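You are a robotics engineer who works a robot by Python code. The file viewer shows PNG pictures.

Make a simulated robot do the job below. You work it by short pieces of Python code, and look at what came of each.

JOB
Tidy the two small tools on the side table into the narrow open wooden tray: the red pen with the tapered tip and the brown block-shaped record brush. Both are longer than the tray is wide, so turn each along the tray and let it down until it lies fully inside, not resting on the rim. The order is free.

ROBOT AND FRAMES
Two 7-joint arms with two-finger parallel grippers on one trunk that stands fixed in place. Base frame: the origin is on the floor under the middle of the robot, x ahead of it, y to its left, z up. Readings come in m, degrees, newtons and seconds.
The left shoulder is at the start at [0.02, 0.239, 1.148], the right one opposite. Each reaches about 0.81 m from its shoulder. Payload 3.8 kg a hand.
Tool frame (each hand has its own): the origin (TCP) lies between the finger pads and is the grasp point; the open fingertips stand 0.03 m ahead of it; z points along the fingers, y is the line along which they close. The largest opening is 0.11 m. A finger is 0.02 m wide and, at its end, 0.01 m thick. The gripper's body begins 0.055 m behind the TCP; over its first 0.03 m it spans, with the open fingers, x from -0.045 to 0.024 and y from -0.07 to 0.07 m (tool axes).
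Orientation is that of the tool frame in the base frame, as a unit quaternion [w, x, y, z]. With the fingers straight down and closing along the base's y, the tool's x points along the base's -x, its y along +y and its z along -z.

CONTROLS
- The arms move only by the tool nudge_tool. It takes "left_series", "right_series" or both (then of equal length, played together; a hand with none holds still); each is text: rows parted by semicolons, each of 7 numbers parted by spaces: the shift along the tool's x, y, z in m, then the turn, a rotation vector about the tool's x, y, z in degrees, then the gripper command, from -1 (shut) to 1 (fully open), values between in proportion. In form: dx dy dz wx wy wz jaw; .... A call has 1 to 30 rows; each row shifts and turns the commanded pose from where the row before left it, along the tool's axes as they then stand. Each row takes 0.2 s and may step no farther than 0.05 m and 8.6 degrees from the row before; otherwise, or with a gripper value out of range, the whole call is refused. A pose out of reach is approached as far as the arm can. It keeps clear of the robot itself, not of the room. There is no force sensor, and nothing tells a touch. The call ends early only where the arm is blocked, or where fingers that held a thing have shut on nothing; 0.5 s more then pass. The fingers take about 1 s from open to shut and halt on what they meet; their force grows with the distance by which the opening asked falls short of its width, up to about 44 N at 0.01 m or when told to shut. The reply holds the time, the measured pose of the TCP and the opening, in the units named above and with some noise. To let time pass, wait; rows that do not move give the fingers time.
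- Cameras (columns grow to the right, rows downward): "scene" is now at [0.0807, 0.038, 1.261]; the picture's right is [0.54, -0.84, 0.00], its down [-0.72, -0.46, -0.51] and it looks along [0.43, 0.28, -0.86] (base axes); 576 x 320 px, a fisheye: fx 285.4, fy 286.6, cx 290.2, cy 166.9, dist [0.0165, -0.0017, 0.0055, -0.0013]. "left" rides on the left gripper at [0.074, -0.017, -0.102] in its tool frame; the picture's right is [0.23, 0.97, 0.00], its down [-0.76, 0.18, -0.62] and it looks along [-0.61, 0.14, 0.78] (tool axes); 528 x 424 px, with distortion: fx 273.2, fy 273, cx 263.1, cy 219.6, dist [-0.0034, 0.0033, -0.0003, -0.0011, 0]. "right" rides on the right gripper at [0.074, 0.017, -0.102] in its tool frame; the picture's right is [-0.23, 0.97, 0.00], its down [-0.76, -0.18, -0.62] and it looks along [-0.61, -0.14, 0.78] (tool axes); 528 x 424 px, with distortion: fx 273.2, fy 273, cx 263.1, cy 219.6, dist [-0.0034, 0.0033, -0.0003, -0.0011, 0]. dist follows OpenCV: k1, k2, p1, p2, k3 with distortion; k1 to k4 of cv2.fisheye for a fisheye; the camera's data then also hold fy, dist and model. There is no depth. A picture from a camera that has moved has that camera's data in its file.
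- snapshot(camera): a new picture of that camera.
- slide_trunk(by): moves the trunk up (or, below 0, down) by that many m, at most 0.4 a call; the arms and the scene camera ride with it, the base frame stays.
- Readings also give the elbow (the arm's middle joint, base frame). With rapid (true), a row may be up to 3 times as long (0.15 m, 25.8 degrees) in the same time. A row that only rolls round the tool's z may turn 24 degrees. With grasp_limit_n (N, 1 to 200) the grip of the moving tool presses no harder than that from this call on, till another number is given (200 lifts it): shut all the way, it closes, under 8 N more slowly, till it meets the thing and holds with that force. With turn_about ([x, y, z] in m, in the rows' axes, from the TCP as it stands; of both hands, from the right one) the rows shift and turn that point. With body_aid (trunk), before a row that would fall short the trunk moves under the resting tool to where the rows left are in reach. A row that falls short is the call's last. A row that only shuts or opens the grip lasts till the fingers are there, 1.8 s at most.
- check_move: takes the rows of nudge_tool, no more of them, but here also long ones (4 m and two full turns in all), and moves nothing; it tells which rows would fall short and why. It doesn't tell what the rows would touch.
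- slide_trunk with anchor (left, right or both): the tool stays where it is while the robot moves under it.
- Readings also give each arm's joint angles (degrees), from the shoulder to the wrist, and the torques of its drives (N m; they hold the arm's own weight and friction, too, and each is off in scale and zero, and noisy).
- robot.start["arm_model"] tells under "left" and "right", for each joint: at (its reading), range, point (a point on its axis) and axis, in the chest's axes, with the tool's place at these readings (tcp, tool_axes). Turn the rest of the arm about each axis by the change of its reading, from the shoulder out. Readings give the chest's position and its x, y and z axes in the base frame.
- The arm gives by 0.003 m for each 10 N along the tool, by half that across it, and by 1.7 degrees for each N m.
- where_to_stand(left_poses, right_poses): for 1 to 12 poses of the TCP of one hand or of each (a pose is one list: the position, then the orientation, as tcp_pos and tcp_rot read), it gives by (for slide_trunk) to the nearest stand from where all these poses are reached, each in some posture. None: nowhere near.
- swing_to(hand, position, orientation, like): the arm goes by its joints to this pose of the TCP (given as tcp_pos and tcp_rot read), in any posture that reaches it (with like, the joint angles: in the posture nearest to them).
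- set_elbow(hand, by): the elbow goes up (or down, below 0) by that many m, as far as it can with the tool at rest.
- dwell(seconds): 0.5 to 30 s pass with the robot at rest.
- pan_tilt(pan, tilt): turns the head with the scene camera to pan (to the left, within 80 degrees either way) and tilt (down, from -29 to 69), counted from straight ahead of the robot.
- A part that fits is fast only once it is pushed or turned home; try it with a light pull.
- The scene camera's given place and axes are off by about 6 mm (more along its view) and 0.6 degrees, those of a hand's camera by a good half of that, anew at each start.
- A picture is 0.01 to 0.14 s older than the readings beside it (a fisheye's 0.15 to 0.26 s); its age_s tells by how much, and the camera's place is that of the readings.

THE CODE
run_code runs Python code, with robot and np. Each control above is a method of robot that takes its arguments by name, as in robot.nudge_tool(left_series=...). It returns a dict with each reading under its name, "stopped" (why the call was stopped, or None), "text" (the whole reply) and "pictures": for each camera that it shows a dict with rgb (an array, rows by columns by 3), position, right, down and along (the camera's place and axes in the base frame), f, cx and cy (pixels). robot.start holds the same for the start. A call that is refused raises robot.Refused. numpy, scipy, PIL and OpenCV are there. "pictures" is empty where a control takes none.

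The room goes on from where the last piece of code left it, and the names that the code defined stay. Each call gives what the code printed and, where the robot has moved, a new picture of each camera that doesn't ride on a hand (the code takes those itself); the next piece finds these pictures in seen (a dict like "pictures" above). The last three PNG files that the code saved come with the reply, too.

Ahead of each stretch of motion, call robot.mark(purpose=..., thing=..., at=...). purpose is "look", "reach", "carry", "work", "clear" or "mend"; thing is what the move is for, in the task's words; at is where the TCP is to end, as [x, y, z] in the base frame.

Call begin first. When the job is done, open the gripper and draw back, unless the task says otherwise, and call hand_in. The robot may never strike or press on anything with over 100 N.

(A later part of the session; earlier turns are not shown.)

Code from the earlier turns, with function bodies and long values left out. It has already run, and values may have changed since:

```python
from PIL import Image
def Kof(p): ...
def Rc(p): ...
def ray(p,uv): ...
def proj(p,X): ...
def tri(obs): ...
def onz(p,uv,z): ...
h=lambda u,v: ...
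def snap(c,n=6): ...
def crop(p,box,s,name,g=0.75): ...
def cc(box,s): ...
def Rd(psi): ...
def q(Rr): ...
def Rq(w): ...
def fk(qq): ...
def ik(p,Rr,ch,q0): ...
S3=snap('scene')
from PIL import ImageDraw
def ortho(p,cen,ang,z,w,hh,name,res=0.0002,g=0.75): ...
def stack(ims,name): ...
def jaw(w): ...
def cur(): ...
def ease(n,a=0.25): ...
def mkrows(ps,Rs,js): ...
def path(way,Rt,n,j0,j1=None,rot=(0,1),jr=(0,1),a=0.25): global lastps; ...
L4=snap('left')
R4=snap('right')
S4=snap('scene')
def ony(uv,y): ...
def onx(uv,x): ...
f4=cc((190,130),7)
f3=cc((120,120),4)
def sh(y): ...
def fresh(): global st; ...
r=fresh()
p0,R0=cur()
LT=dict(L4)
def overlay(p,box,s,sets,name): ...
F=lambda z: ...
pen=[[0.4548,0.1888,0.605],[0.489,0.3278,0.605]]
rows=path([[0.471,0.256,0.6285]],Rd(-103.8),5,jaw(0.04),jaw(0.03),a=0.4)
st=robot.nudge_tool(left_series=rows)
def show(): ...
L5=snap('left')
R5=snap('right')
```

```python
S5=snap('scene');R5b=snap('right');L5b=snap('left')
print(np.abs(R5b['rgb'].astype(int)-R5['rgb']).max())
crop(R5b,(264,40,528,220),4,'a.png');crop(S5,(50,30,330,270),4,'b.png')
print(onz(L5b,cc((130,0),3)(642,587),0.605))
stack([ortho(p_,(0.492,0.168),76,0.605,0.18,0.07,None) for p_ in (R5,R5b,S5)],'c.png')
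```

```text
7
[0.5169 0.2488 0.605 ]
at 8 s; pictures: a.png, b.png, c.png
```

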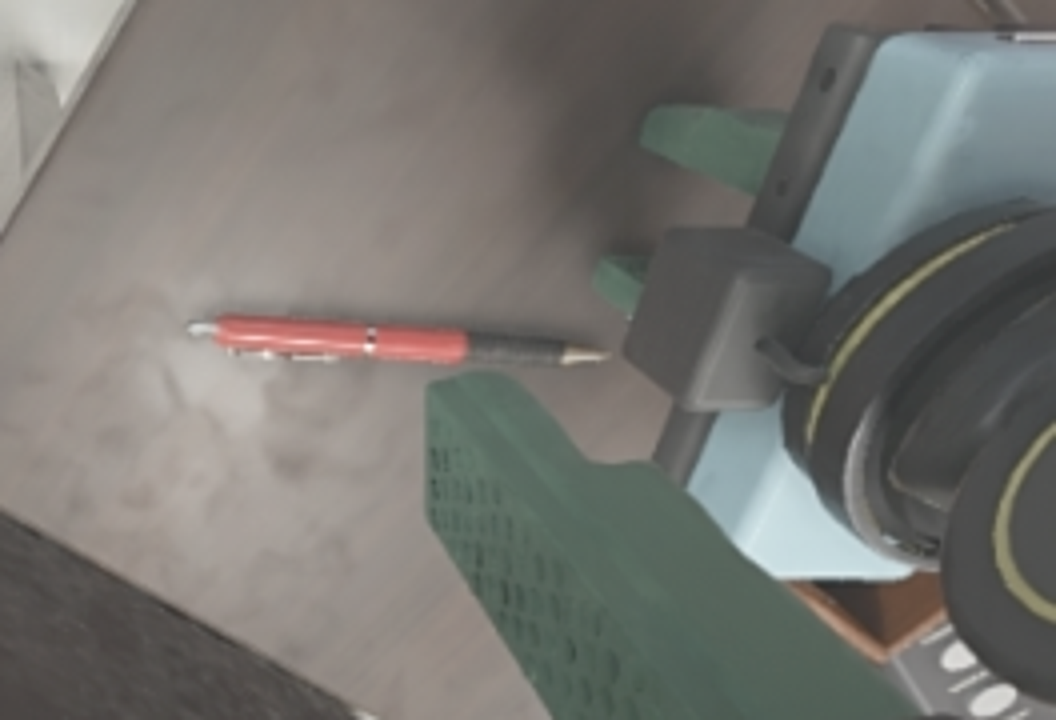

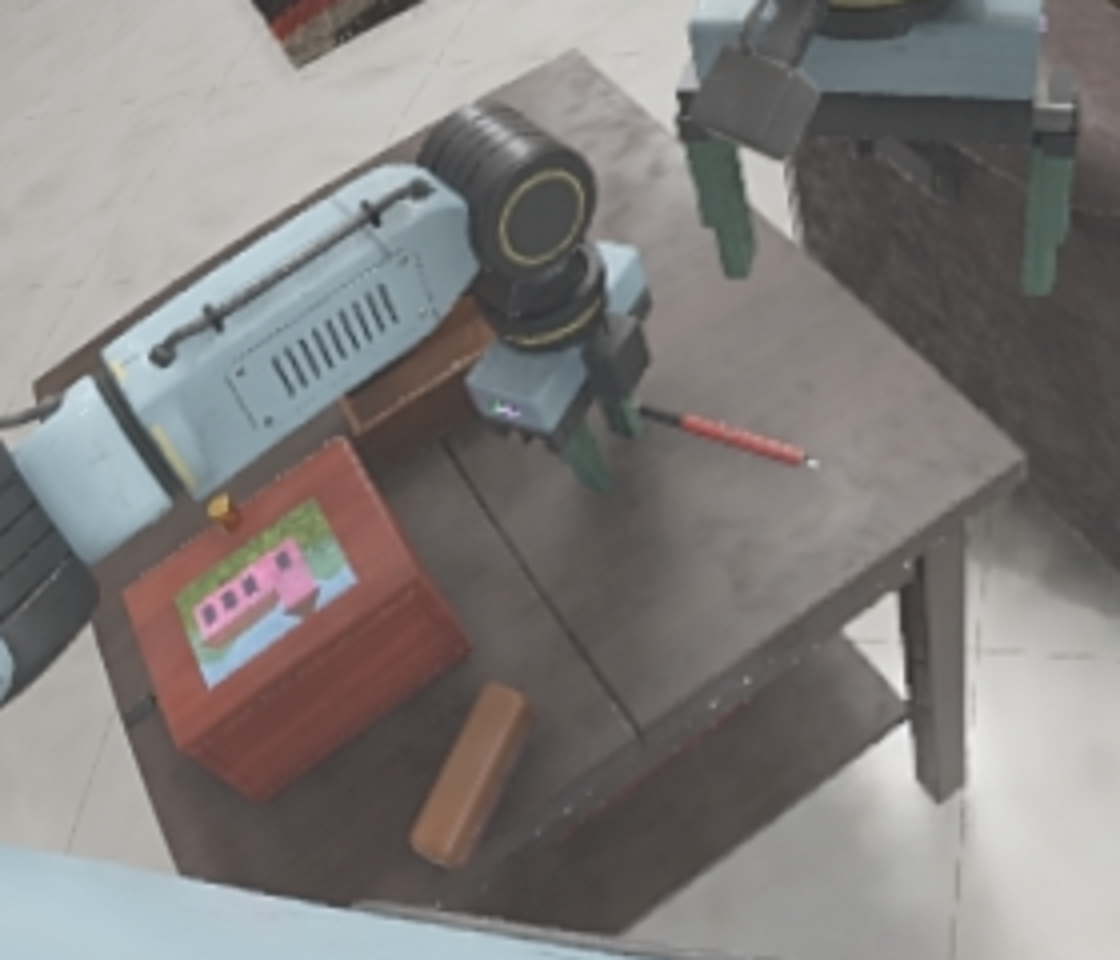

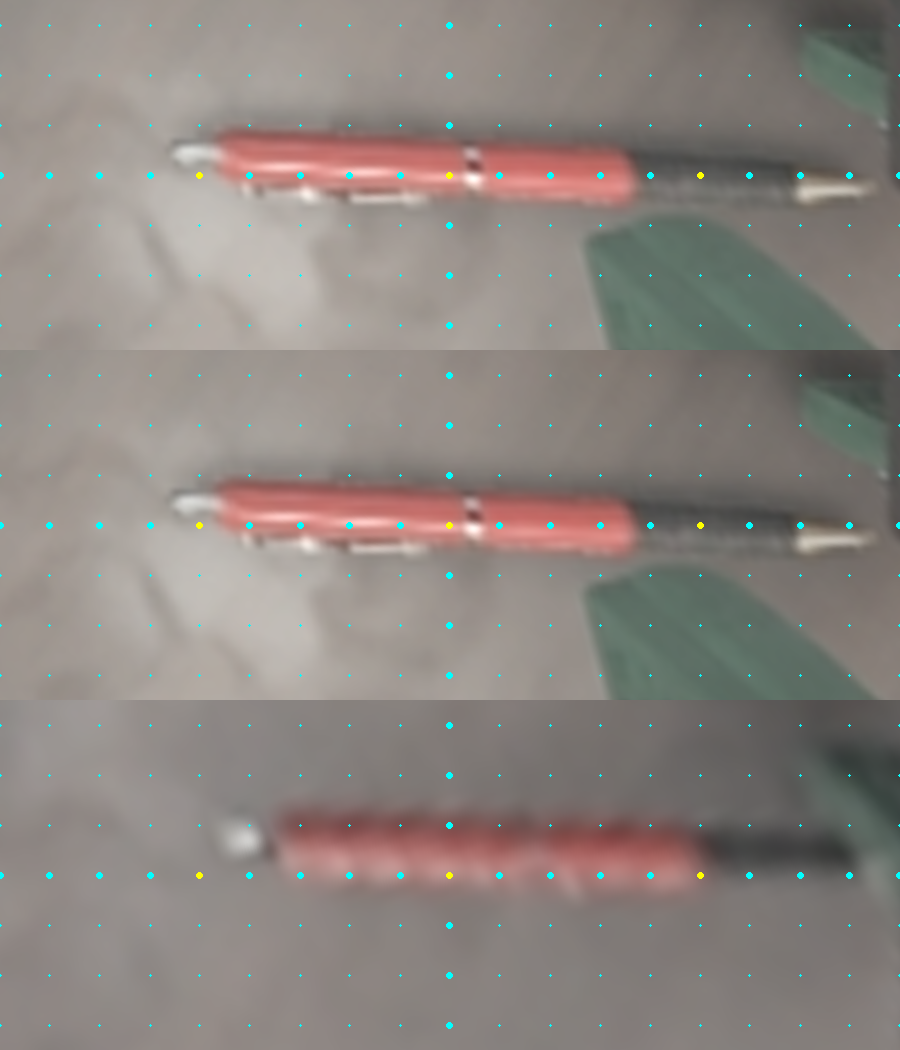

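```python
stack([ortho(S3,(0.4715,0.258),76.6,0.605,0.18,0.05,None),ortho(S4,(0.4715,0.258),76.6,0.605,0.18,0.05,None),ortho(snap('scene'),(0.496,0.1804),73,0.605,0.18,0.05,None),ortho(snap('right'),(0.496,0.1804),73,0.605,0.18,0.05,None)],'a.png')
g=cc((50,30),4)
print('wrist face',onz(S5,g(541,215),0.8195))
x,e_=ik(np.array([0.495,0.178,0.63]),Rd(-107),1.048,np.array(st['left_joint angles']));J=fk(x)[2]+[0,0,1.048];print(x.round(0),J.round(3))
dd=J[5]-J[3];dd/=np.linalg.norm(dd)
for X in ([0.427,0.136,0.84],[0.44,0.136,0.915]): print(np.linalg.norm(np.cross(X-J[5],dd)))
rows=path([[0.474,0.249,0.652],[0.486,0.21,0.662],[0.495,0.178,0.653]],Rd(-107),8,jaw(0.03),jaw(0.04))
print(lastps.round(3))
print(robot.check_move(left_series=rows+'; 0 0 0.024 0 0 0 -0.3')['text'])
```

```text
wrist face [0.456  0.2326 0.8195]
[ 48.  25. -62.  74.  53. -86. -66.] [[0.02  0.17  1.048]
 [0.02  0.239 1.048]
 [0.085 0.28  0.99 ]
 [0.255 0.353 0.857]
 [0.342 0.31  0.833]
 [0.495 0.178 0.82 ]
 [0.495 0.178 0.765]]
0.07574837222826243
0.11326557651568457
[[0.472 0.255 0.635]
 [0.473 0.251 0.648]
 [0.476 0.243 0.656]
 [0.481 0.226 0.66 ]
 [0.486 0.209 0.662]
 [0.491 0.193 0.659]
 [0.494 0.182 0.655]
 [0.495 0.178 0.653]]
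every row is in reach
at 8 s; pictures: scene, a.png
```

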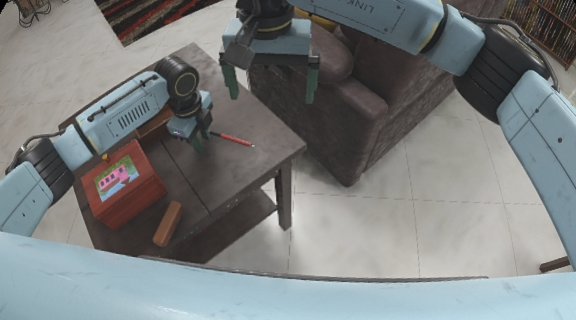

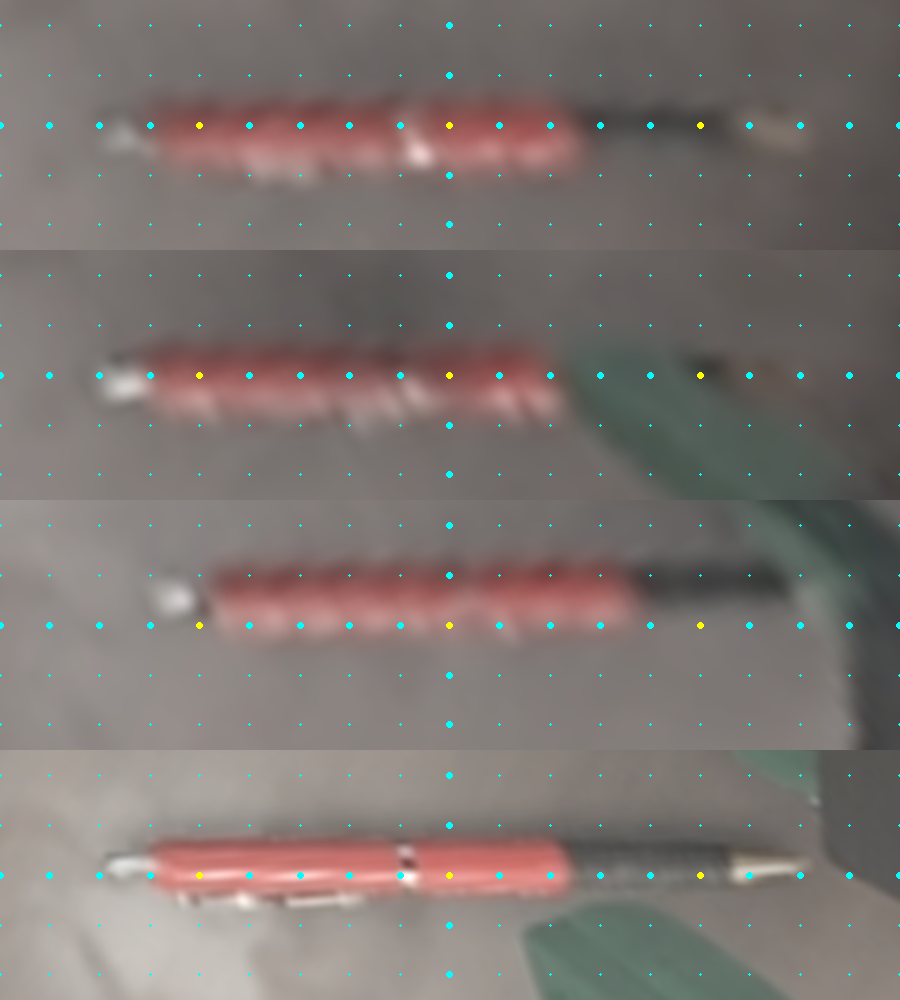

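```python
robot.mark(purpose='mend',thing='red pen',at=[0.495,0.178,0.655])
rows=path([[0.474,0.249,0.652],[0.486,0.21,0.662],[0.495,0.178,0.655]],Rd(-107),8,jaw(0.03),jaw(0.036))
st=robot.nudge_tool(left_series=rows);show()
L6=snap('left');R6=snap('right');S6=snap('scene')
crop(L6,(0,0,528,424),2,'a.png');print(L6['position'])
stack([ortho(p_,(0.496,0.1804),73,0.605,0.18,0.06,None) for p_ in (L6,R6,S6)],'c.png')
```

```text
{'stopped': None, 'time': 10.3, 'left_tcp_pos': [0.4944, 0.1801, 0.6542], 'left_tcp_rot': [-0.001, 0.804, 0.595, 0.002], 'left_grip_width': 0.0365, 'left_joint angles': [49.5, 26.9, -60.9, 78.1, 53.8, -89.6, -65.0], 'left_joint torques': [14.3, 1.53, 4.06, 3.05, -0.1, 0.06, -0.02], 'chest position': [0.0002, 0.0006, 1.0478]}
[0.4999 0.2563 0.7546]
at 10 s; pictures: scene, a.png, c.png
```

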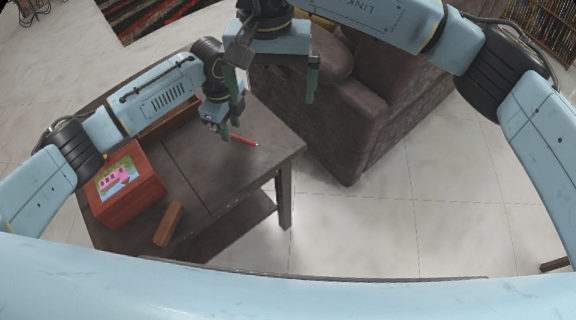

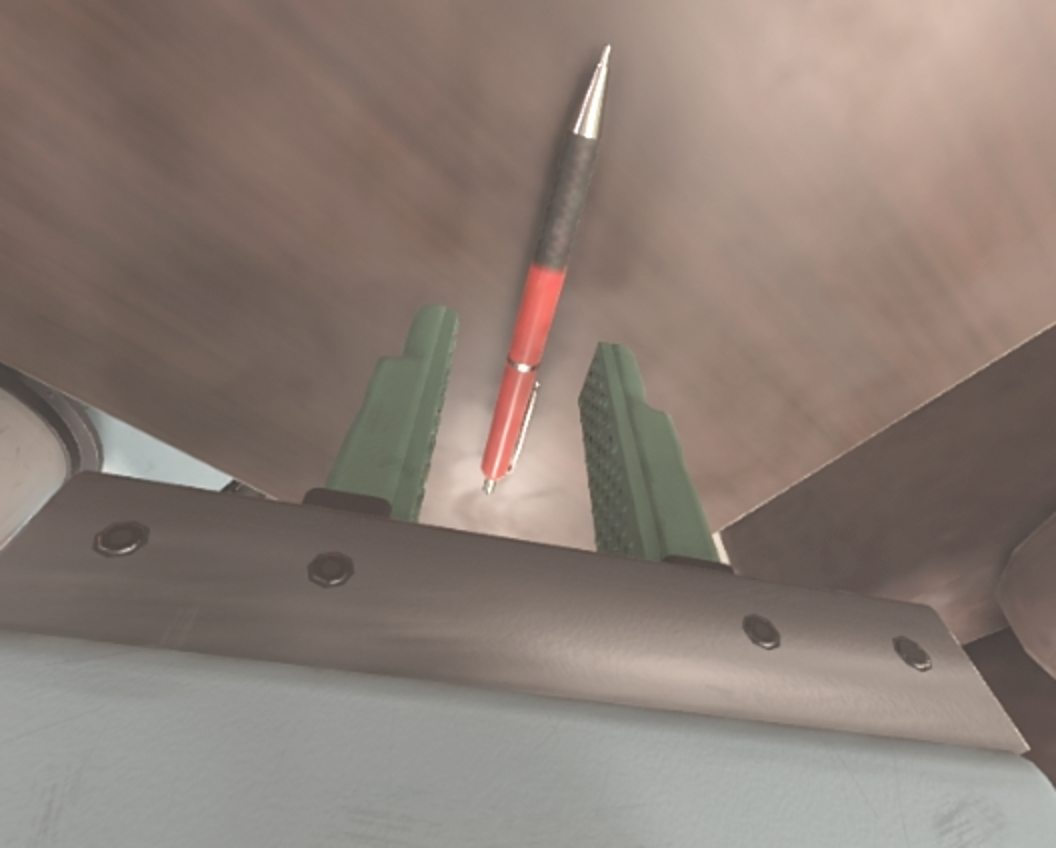

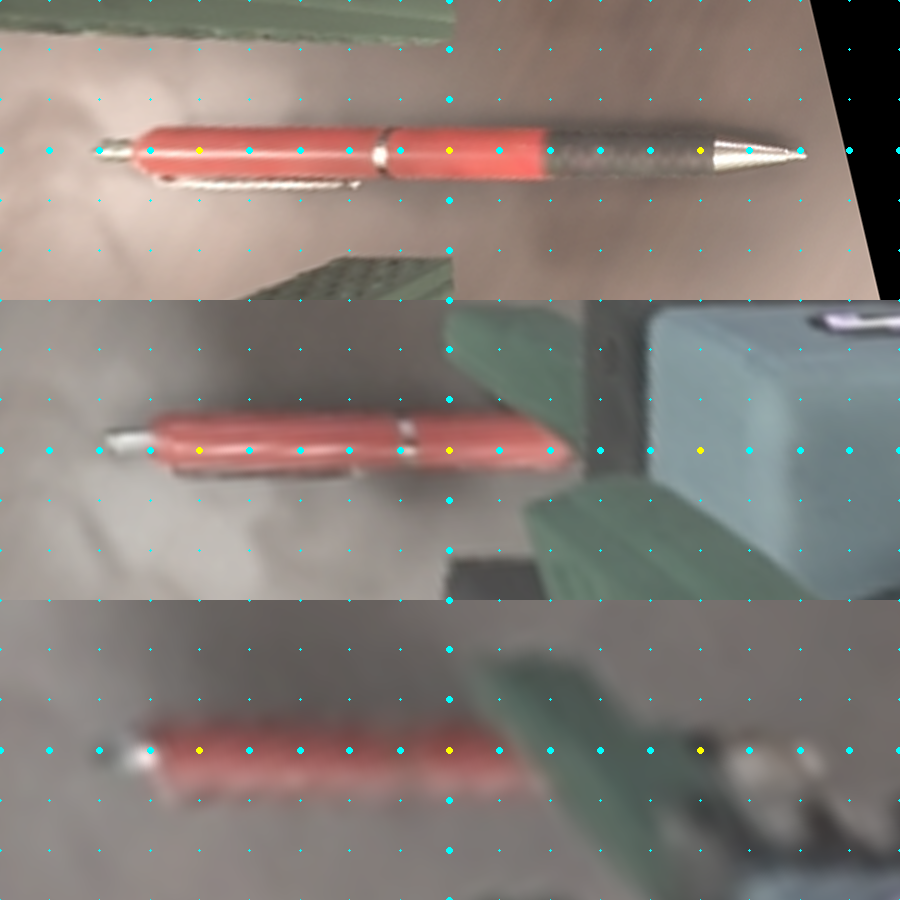

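```python
robot.mark(purpose='reach',thing='red pen',at=[0.4948,0.1785,0.6285])
rows=path([[0.4948,0.1785,0.6287]],Rd(-107.3),3,jaw(0.036),jaw(0.028),a=0.4)
st=robot.nudge_tool(left_series=rows);show()
L7=snap('left',3);print(L7['position'])
roi=L7['rgb'][160:185,250:280].astype(int);red=((roi[...,0]-roi[...,1])>70).sum();print(red)
if red>150:
    st=robot.nudge_tool(left_series='0 0 0 0 0 0 -1',grasp_limit_n=15);show()
L8=snap('left');R8=snap('right')
crop(L8,(0,0,528,424),2,'a.png');crop(R8,(290,80,440,170),7,'b.png')
ortho(L8,(0.496,0.1804),73,0.605,0.18,0.06,'c.png')
```

```text
{'stopped': None, 'time': 11.2, 'left_tcp_pos': [0.4951, 0.1792, 0.6299], 'left_tcp_rot': [0.001, 0.807, 0.59, 0.001], 'left_grip_width': 0.0294, 'left_joint angles': [48.4, 25.4, -61.7, 74.2, 52.6, -86.3, -67.1], 'left_joint torques': [13.08, 0.67, 3.25, 1.99, -0.06, 0.07, -0.12], 'chest position': [-0.0003, 0.0005, 1.0479]}
[0.5009 0.2556 0.7312]
469
{'stopped': None, 'time': 13.0, 'left_tcp_pos': [0.4955, 0.179, 0.6302], 'left_tcp_rot': [0.0, 0.807, 0.59, 0.0], 'left_grip_width': 0.0091, 'left_joint angles': [48.5, 25.3, -61.7, 73.9, 52.7, -86.4, -67.2], 'left_joint torques': [12.72, 1.24, 3.03, 2.45, -0.08, 0.24, -0.08], 'chest position': [-0.0001, 0.0005, 1.0479]}
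at 13 s; pictures: scene, a.png, b.png, c.png
```

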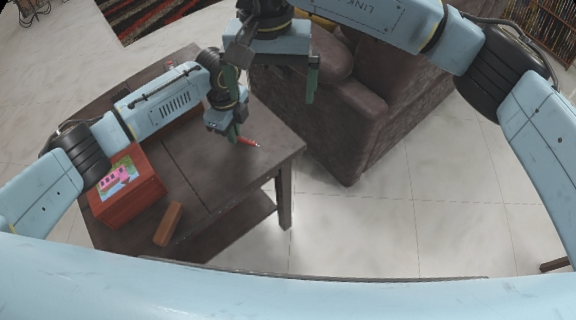

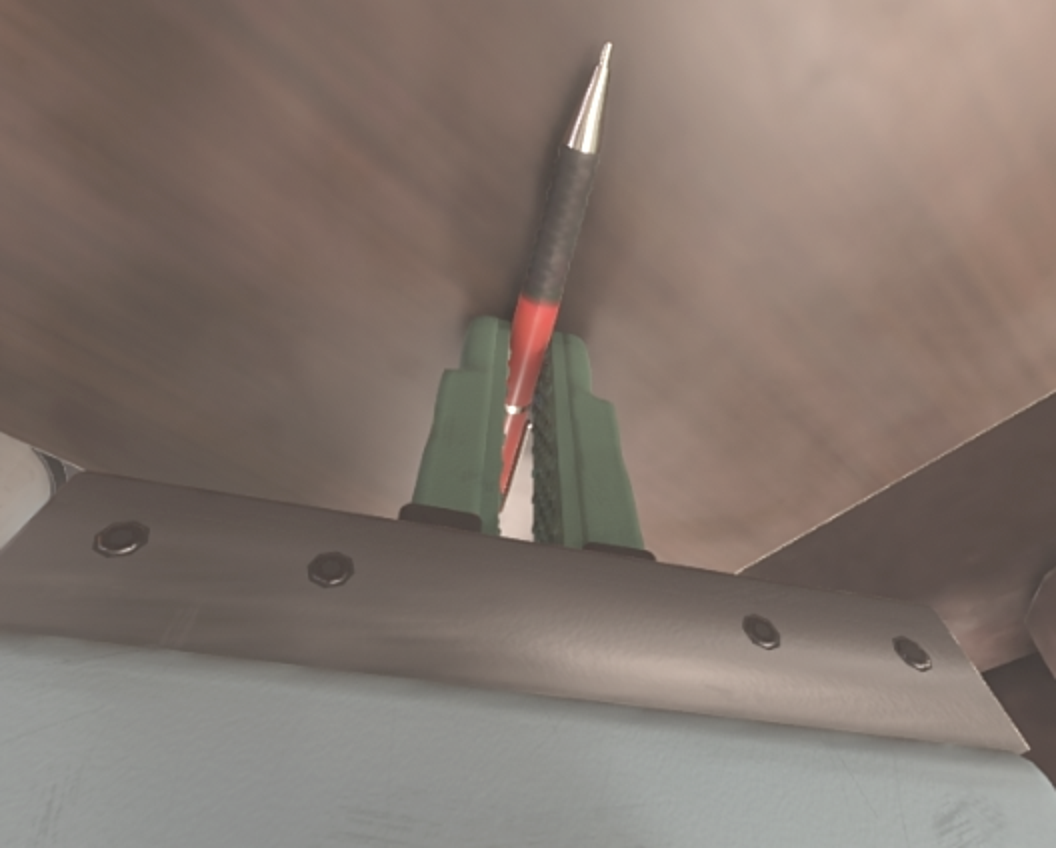

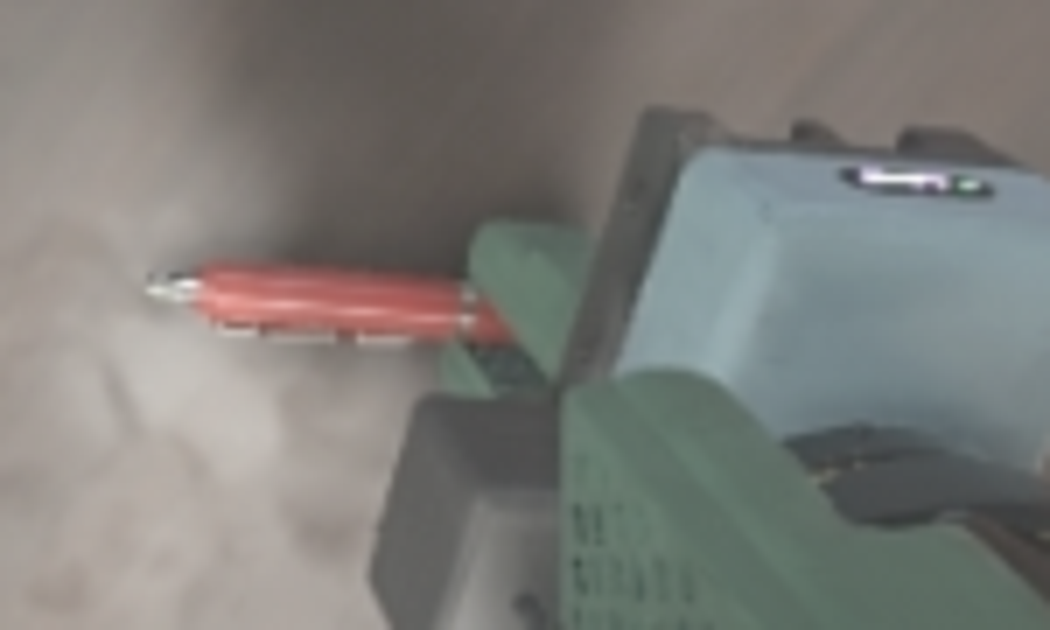

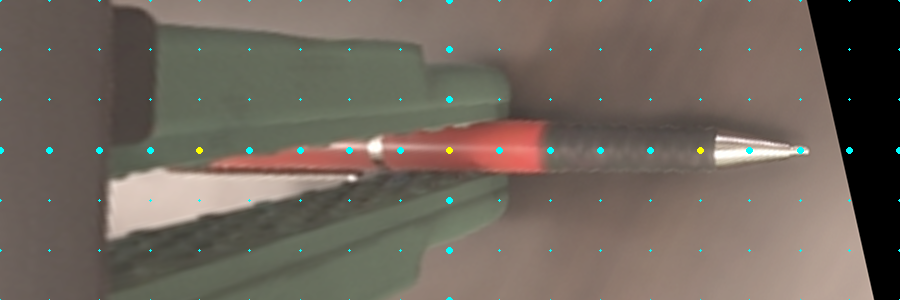

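```python
U=np.array([1,-1,0])/2**.5;V=np.array([1,1,0])/2**.5;TC=np.array([0.5425,0.374,0])
tgt=TC+0.008*V+[0,0,0.695]
rows=path([[0.497,0.187,0.675],[0.508,0.235,0.712],[0.533,0.325,0.714],tgt],Rd(-45),14,-1,rot=(0.12,0.97))
print(lastps.round(3));ck=robot.check_move(left_series=rows)['text'];print(ck)
if ck.startswith('every'):
    robot.mark(purpose='carry',thing='red pen',at=[float(tgt[0]),float(tgt[1]),0.634])
    st=robot.nudge_tool(left_series=rows);show()
    L9=snap('left');S9=snap('scene');print(L9['position'])
    crop(L9,(0,0,528,424),2,'a.png')
    stack([ortho(p_,(0.543,0.374),-45,0.645,0.22,0.10,None) for p_ in (L9,S9)],'c.png')
```

```text
[[0.496 0.179 0.634]
 [0.496 0.18  0.646]
 [0.496 0.183 0.663]
 [0.498 0.192 0.683]
 [0.502 0.211 0.702]
 [0.508 0.234 0.712]
 [0.513 0.256 0.713]
 [0.52  0.28  0.714]
 [0.527 0.305 0.714]
 [0.534 0.328 0.714]
 [0.54  0.351 0.708]
 [0.545 0.367 0.701]
 [0.547 0.377 0.697]
 [0.548 0.38  0.695]]
every row is in reach
{'stopped': None, 'time': 16.2, 'left_tcp_pos': [0.5481, 0.377, 0.694], 'left_tcp_rot': [0.003, 0.382, 0.924, 0.0], 'left_grip_width': 0.0091, 'left_joint angles': [52.5, 35.8, -44.7, 58.8, 54.4, -90.4, -34.3], 'left_joint torques': [15.35, 5.52, 3.34, 3.02, -0.11, 0.05, -0.02], 'chest position': [0.0002, 0.0006, 1.0478]}
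[0.4841 0.4193 0.7947]
at 16 s; pictures: scene, a.png, c.png
```

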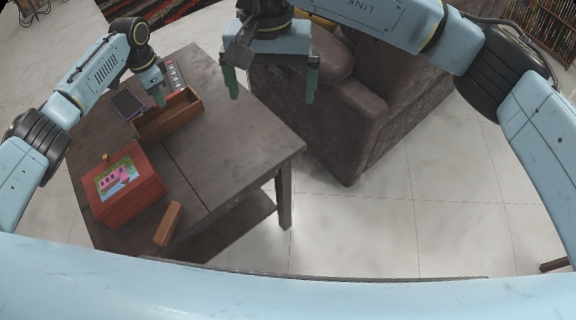

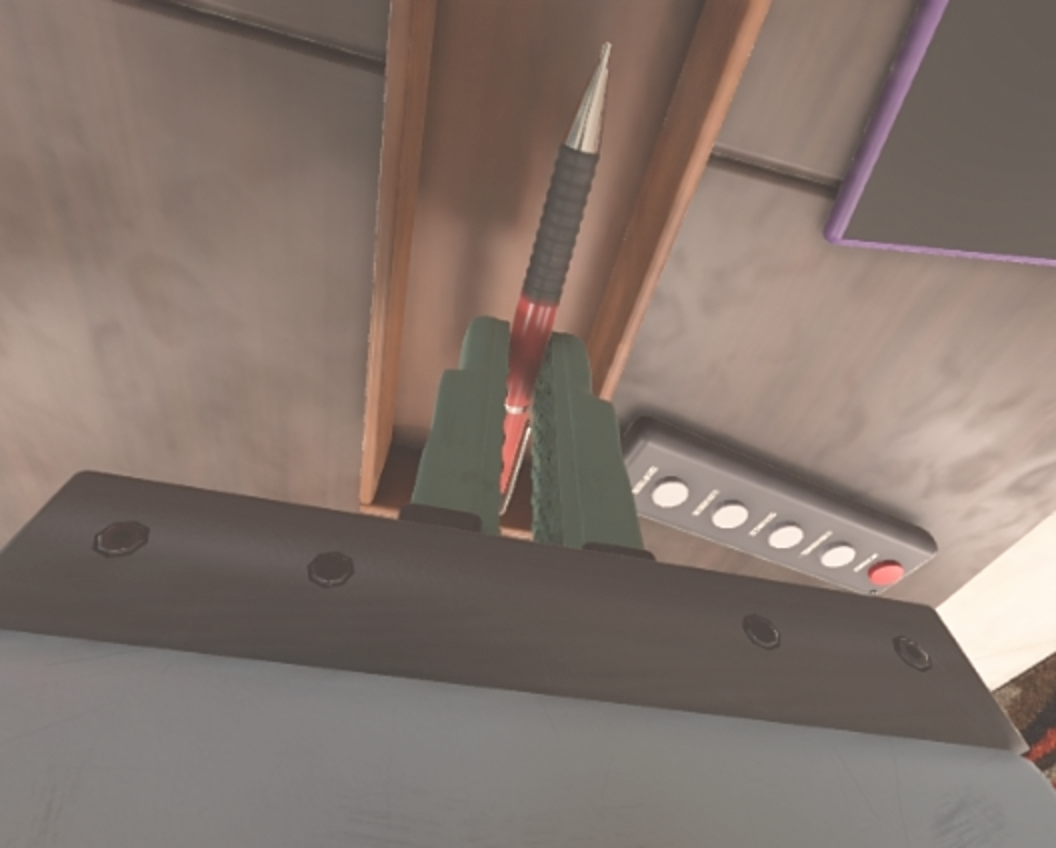

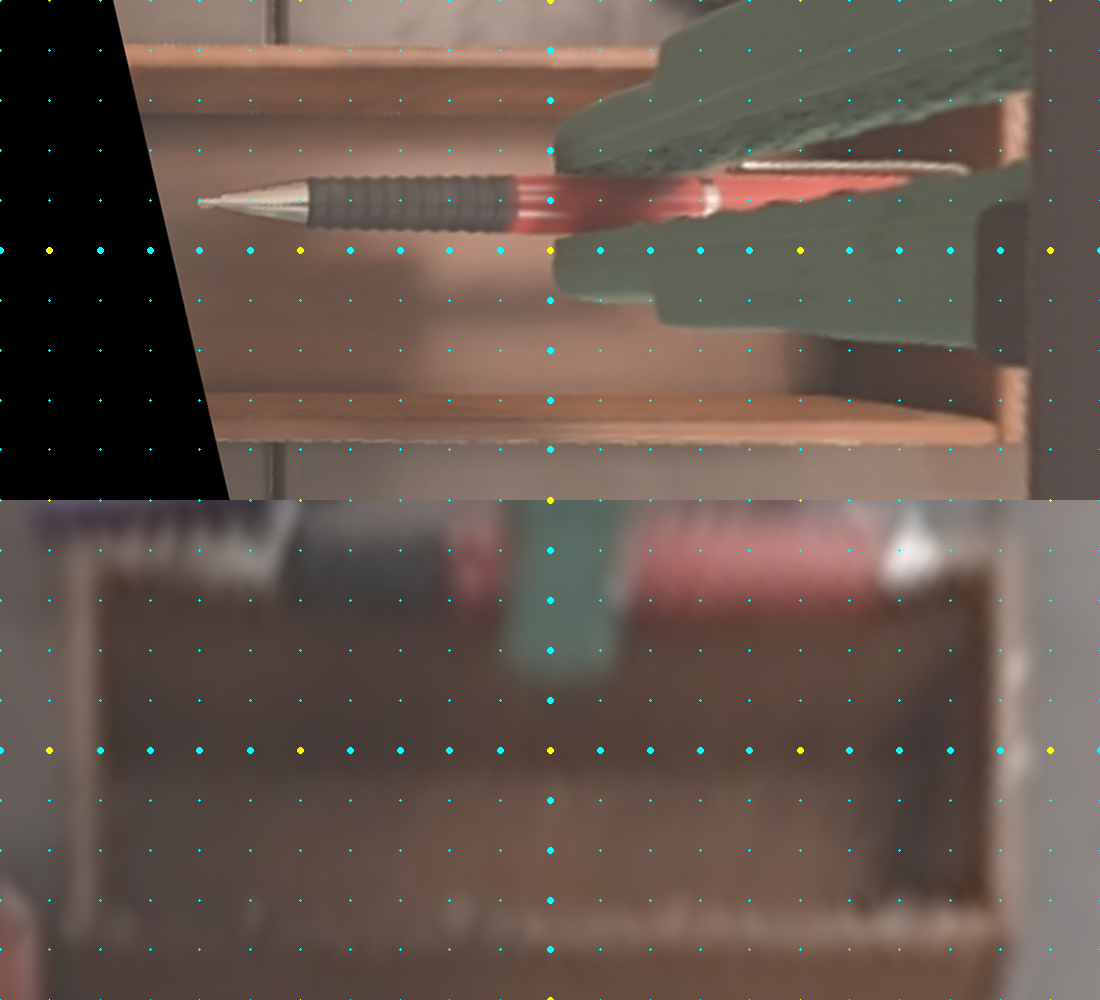

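```python
p0,R0=cur();tgt=p0+0.0028*V-0.001*U+[0,0,-0.060]
robot.mark(purpose='carry',thing='red pen',at=tgt.round(4).tolist())
st=robot.nudge_tool(left_series=path([tgt],Rd(-45.2),6,-1,a=0.4));show()
L10=snap('left');print(L10['position'],L8['position'])
crop(L10,(0,0,528,424),2,'a.png')
stack([ortho(L10,(0.543,0.374),-45,z,0.22,0.10,None) for z in (0.645,0.606)],'c.png')
```

```text
{'stopped': None, 'time': 17.8, 'left_tcp_pos': [0.5477, 0.382, 0.6345], 'left_tcp_rot': [-0.001, 0.383, 0.924, -0.002], 'left_grip_width': 0.009, 'left_joint angles': [51.2, 31.2, -45.6, 47.1, 52.6, -82.4, -39.6], 'left_joint torques': [13.9, 4.2, 2.22, 2.19, -0.26, 0.5, -0.02], 'chest position': [-0.0002, 0.0004, 1.0479]}
[0.4829 0.4227 0.7372] [0.5021 0.2556 0.7317]
at 18 s; pictures: scene, a.png, c.png
```

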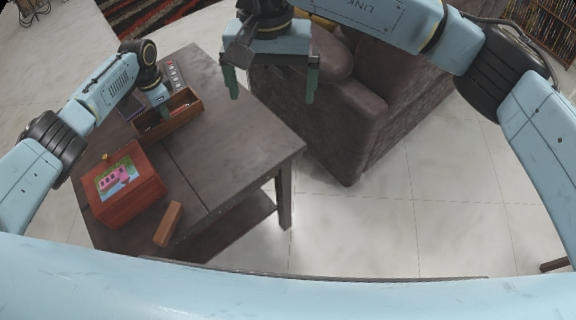

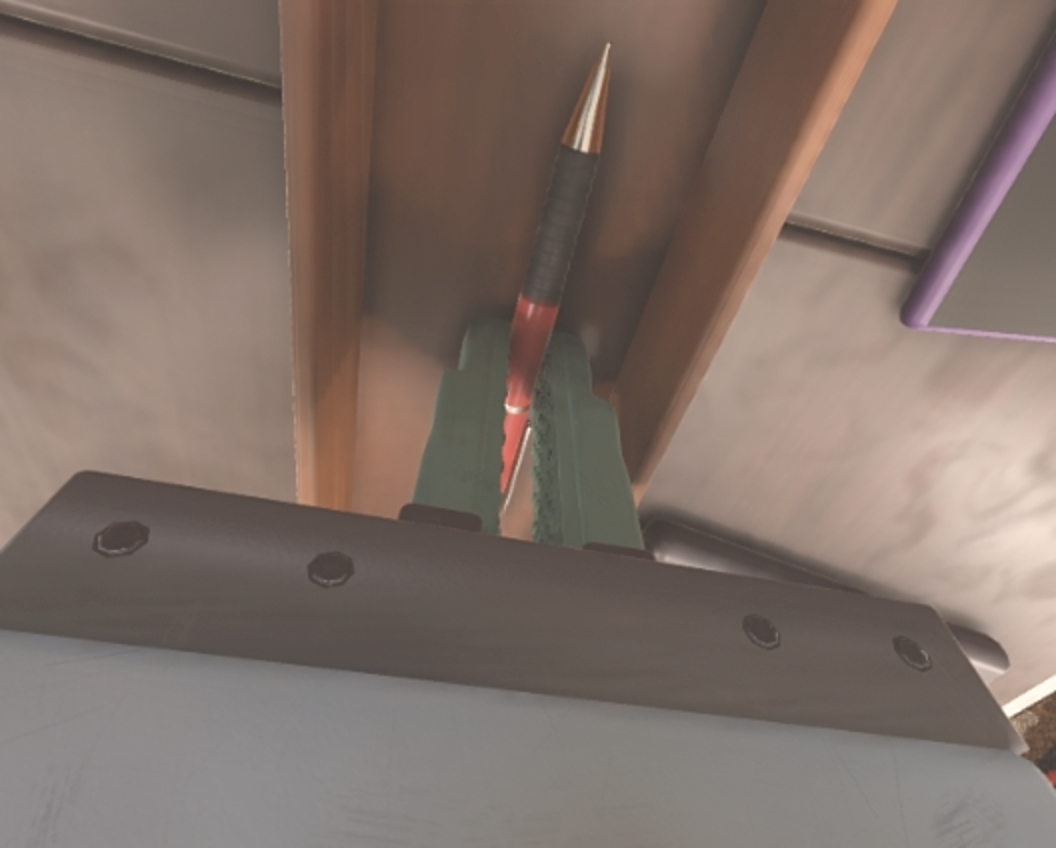

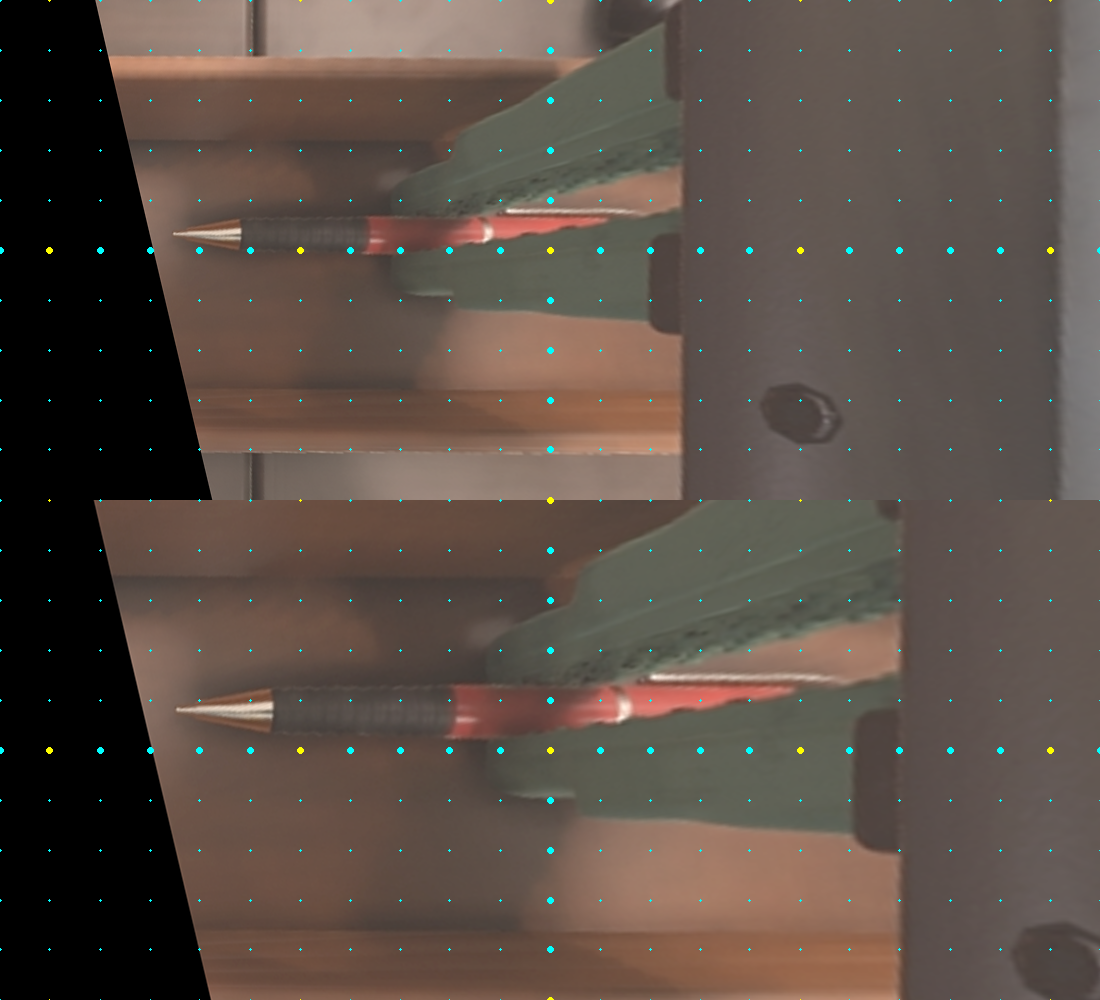

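```python
p0,R0=cur()
robot.mark(purpose='clear',thing='red pen',at=p0.tolist())
st=robot.nudge_tool(left_series='0 0 0 0 0 0 %.4f'%jaw(0.018));show()
L11=snap('left')
crop(L11,(0,0,528,424),2,'a.png')
p0,R0=cur()
way=[p0+[0,0,0.03],p0+[0,0,0.055],[0.49,0.35,0.745],[0.33,0.282,0.748],[0.2555,0.2775,0.685]]
rows=path(way,Rd(-103),17,jaw(0.018),1,rot=(0.16,0.85),jr=(0.2,0.8),a=0.22)
print(lastps.round(3));print(robot.check_move(left_series=rows)['text'])
```

```text
{'stopped': None, 'time': 18.4, 'left_tcp_pos': [0.5495, 0.3821, 0.6356], 'left_tcp_rot': [0.0, 0.383, 0.924, -0.001], 'left_grip_width': 0.0182, 'left_joint angles': [51.1, 31.2, -45.6, 47.2, 52.4, -82.2, -39.5], 'left_joint torques': [13.51, 4.73, 2.32, 2.62, 0.0, 0.14, -0.02], 'chest position': [-0.0001, 0.0004, 1.0478]}
[[0.55  0.382 0.64 ]
 [0.55  0.382 0.652]
 [0.55  0.382 0.673]
 [0.548 0.381 0.7  ]
 [0.529 0.37  0.726]
 [0.501 0.355 0.743]
 [0.475 0.343 0.746]
 [0.447 0.328 0.747]
 [0.418 0.313 0.747]
 [0.387 0.298 0.748]
 [0.357 0.288 0.748]
 [0.33  0.282 0.748]
 [0.305 0.28  0.739]
 [0.283 0.278 0.718]
 [0.267 0.278 0.7  ]
 [0.258 0.278 0.689]
 [0.256 0.277 0.685]]
every row is in reach
at 18 s; pictures: scene, a.png
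```

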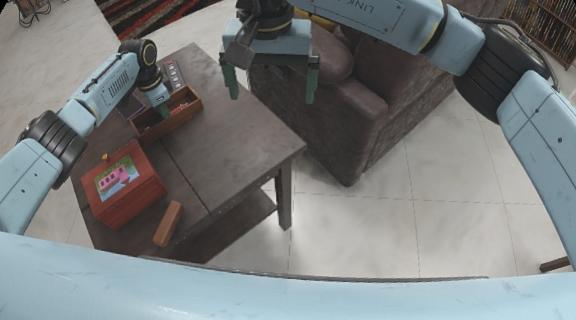

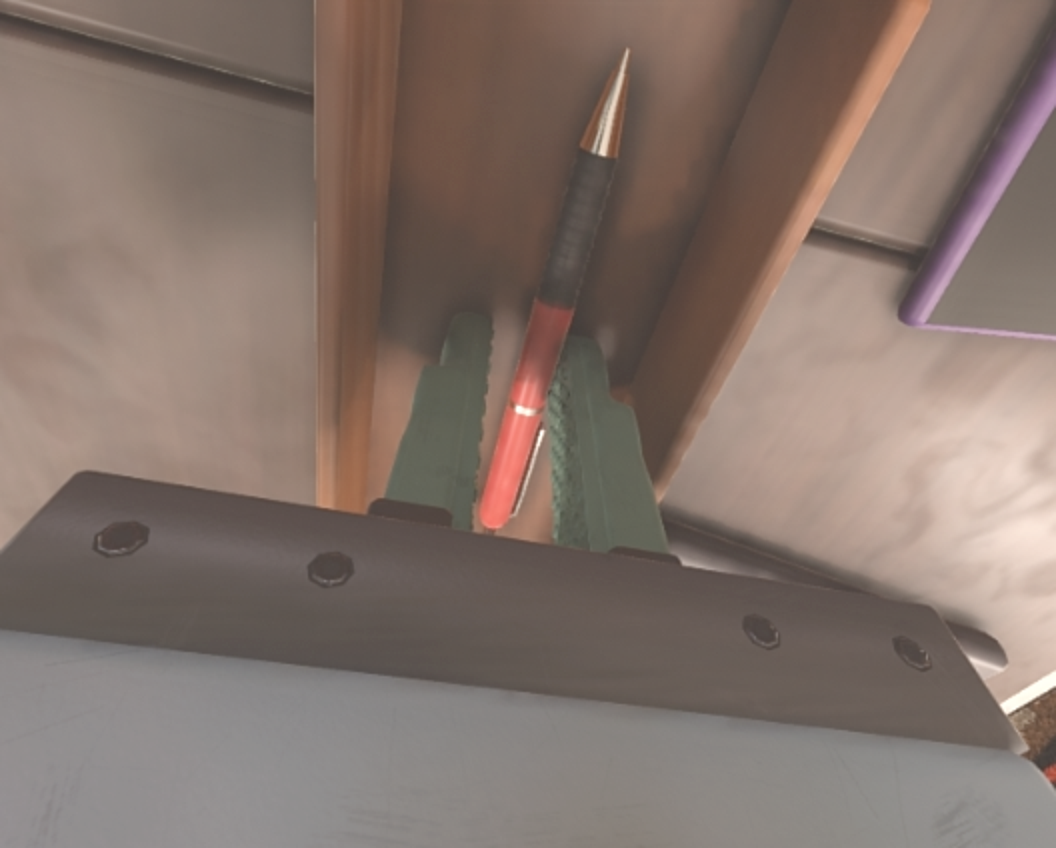

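```python
robot.mark(purpose='clear',thing='red pen',at=(p0+[0,0,0.058]).round(4).tolist())
st=robot.nudge_tool(left_series=path([p0+[0,0,0.058]],R0,4,jaw(0.018),a=0.35));show()
L12=snap('left')
crop(L12,(0,0,528,424),2,'a.png')
stack([ortho(L12,(0.543,0.374),-45,z,0.22,0.11,None) for z in (0.645,0.611)],'c.png')
```

```text
{'stopped': None, 'time': 19.6, 'left_tcp_pos': [0.5497, 0.3824, 0.6894], 'left_tcp_rot': [0.0, 0.383, 0.924, -0.001], 'left_grip_width': 0.0182, 'left_joint angles': [53.2, 35.2, -45.7, 56.0, 54.7, -89.2, -35.6], 'left_joint torques': [16.18, 4.67, 3.49, 2.6, 0.01, -0.1, -0.06], 'chest position': [0.0001, 0.0009, 1.049]}
at 20 s; pictures: scene, a.png, c.png
```

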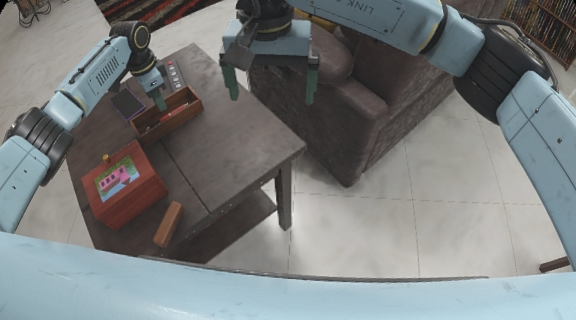

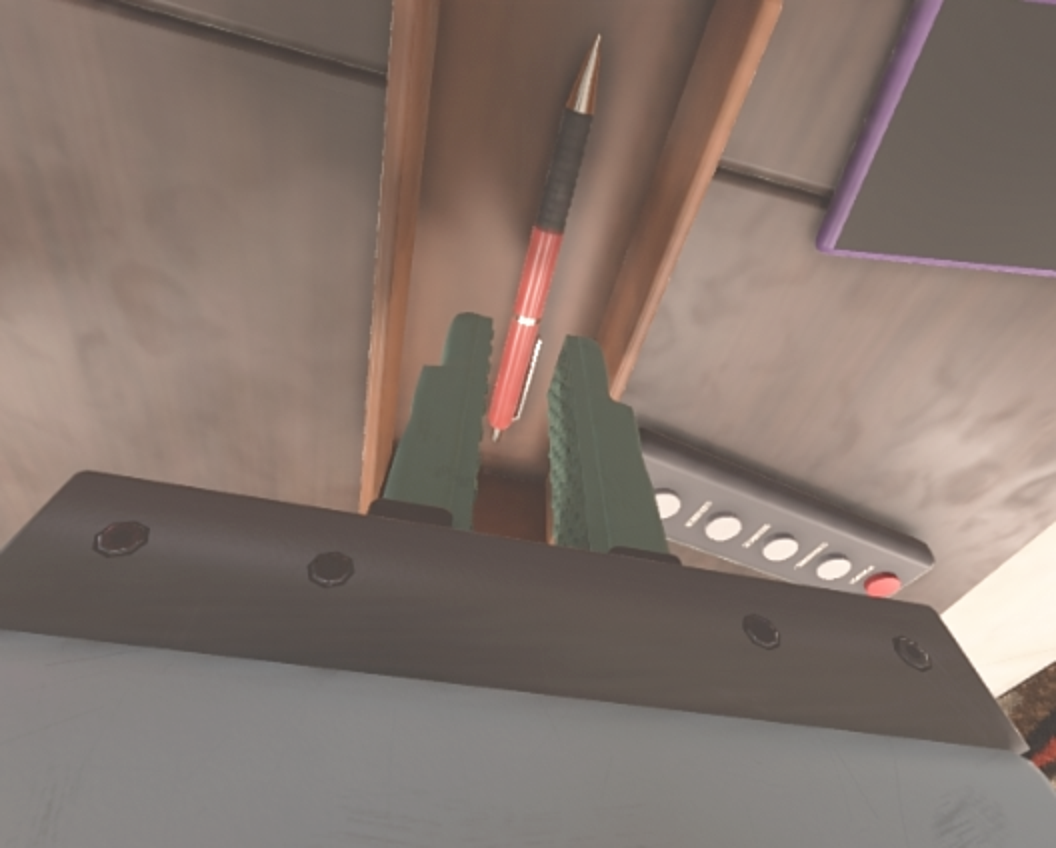

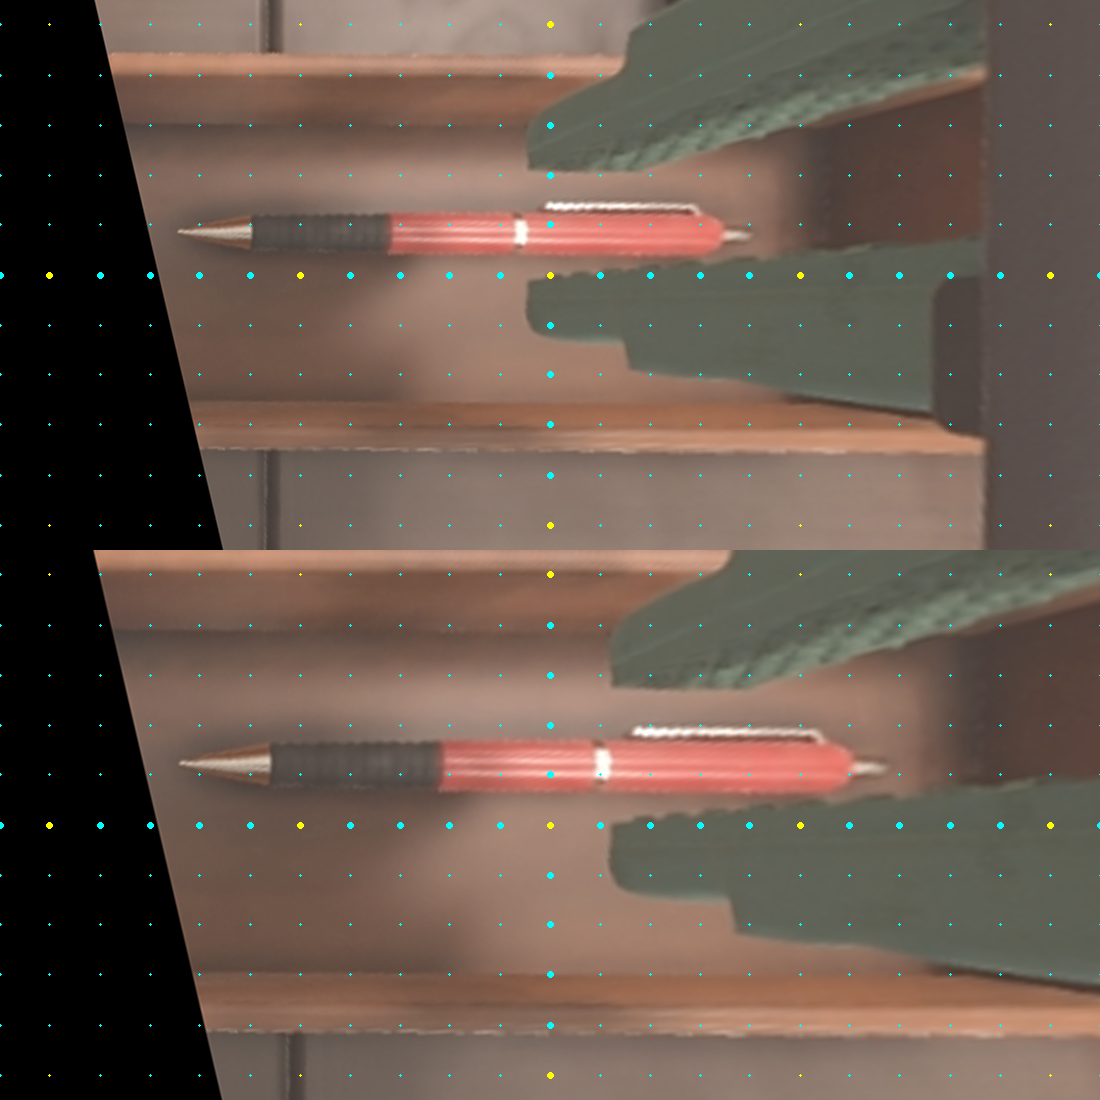

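```python
way=[[0.52,0.366,0.722],[0.44,0.322,0.746],[0.33,0.282,0.745],[0.2555,0.2775,0.68]]
rows=path(way,Rd(-103),13,jaw(0.018),1,rot=(0.03,0.85),jr=(0.05,0.7),a=0.25)
print(lastps.round(3));ck=robot.check_move(left_series=rows)['text'];print(ck)
if ck.startswith('every'):
    robot.mark(purpose='reach',thing='record brush',at=[0.2555,0.2775,0.635])
    st=robot.nudge_tool(left_series=rows);show()
    L13=snap('left');S13=snap('scene');print(L13['position'])
    crop(L13,(0,0,528,424),2,'a.png')
    stack([ortho(p_,(0.257,0.281),-13,0.623,0.18,0.09,None) for p_ in (L13,S13)],'c.png')
```

```text
[[0.547 0.381 0.694]
 [0.536 0.375 0.708]
 [0.517 0.365 0.723]
 [0.488 0.348 0.737]
 [0.456 0.33  0.745]
 [0.423 0.314 0.746]
 [0.387 0.299 0.746]
 [0.352 0.286 0.745]
 [0.32  0.281 0.743]
 [0.292 0.279 0.725]
 [0.271 0.278 0.701]
 [0.259 0.278 0.685]
 [0.256 0.278 0.68 ]]
every row is in reach
{'stopped': None, 'time': 22.6, 'left_tcp_pos': [0.2529, 0.2786, 0.6832], 'left_tcp_rot': [-0.002, 0.784, 0.62, -0.002], 'left_grip_width': 0.1099, 'left_joint angles': [19.7, 65.8, -52.1, 134.4, 52.9, -86.3, -42.7], 'left_joint torques': [6.02, 9.19, 3.23, 2.75, -0.05, 0.05, 0.0], 'chest position': [-0.0, 0.0009, 1.049]}
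[0.254  0.3534 0.7849]
at 23 s; pictures: scene, a.png, c.png
```

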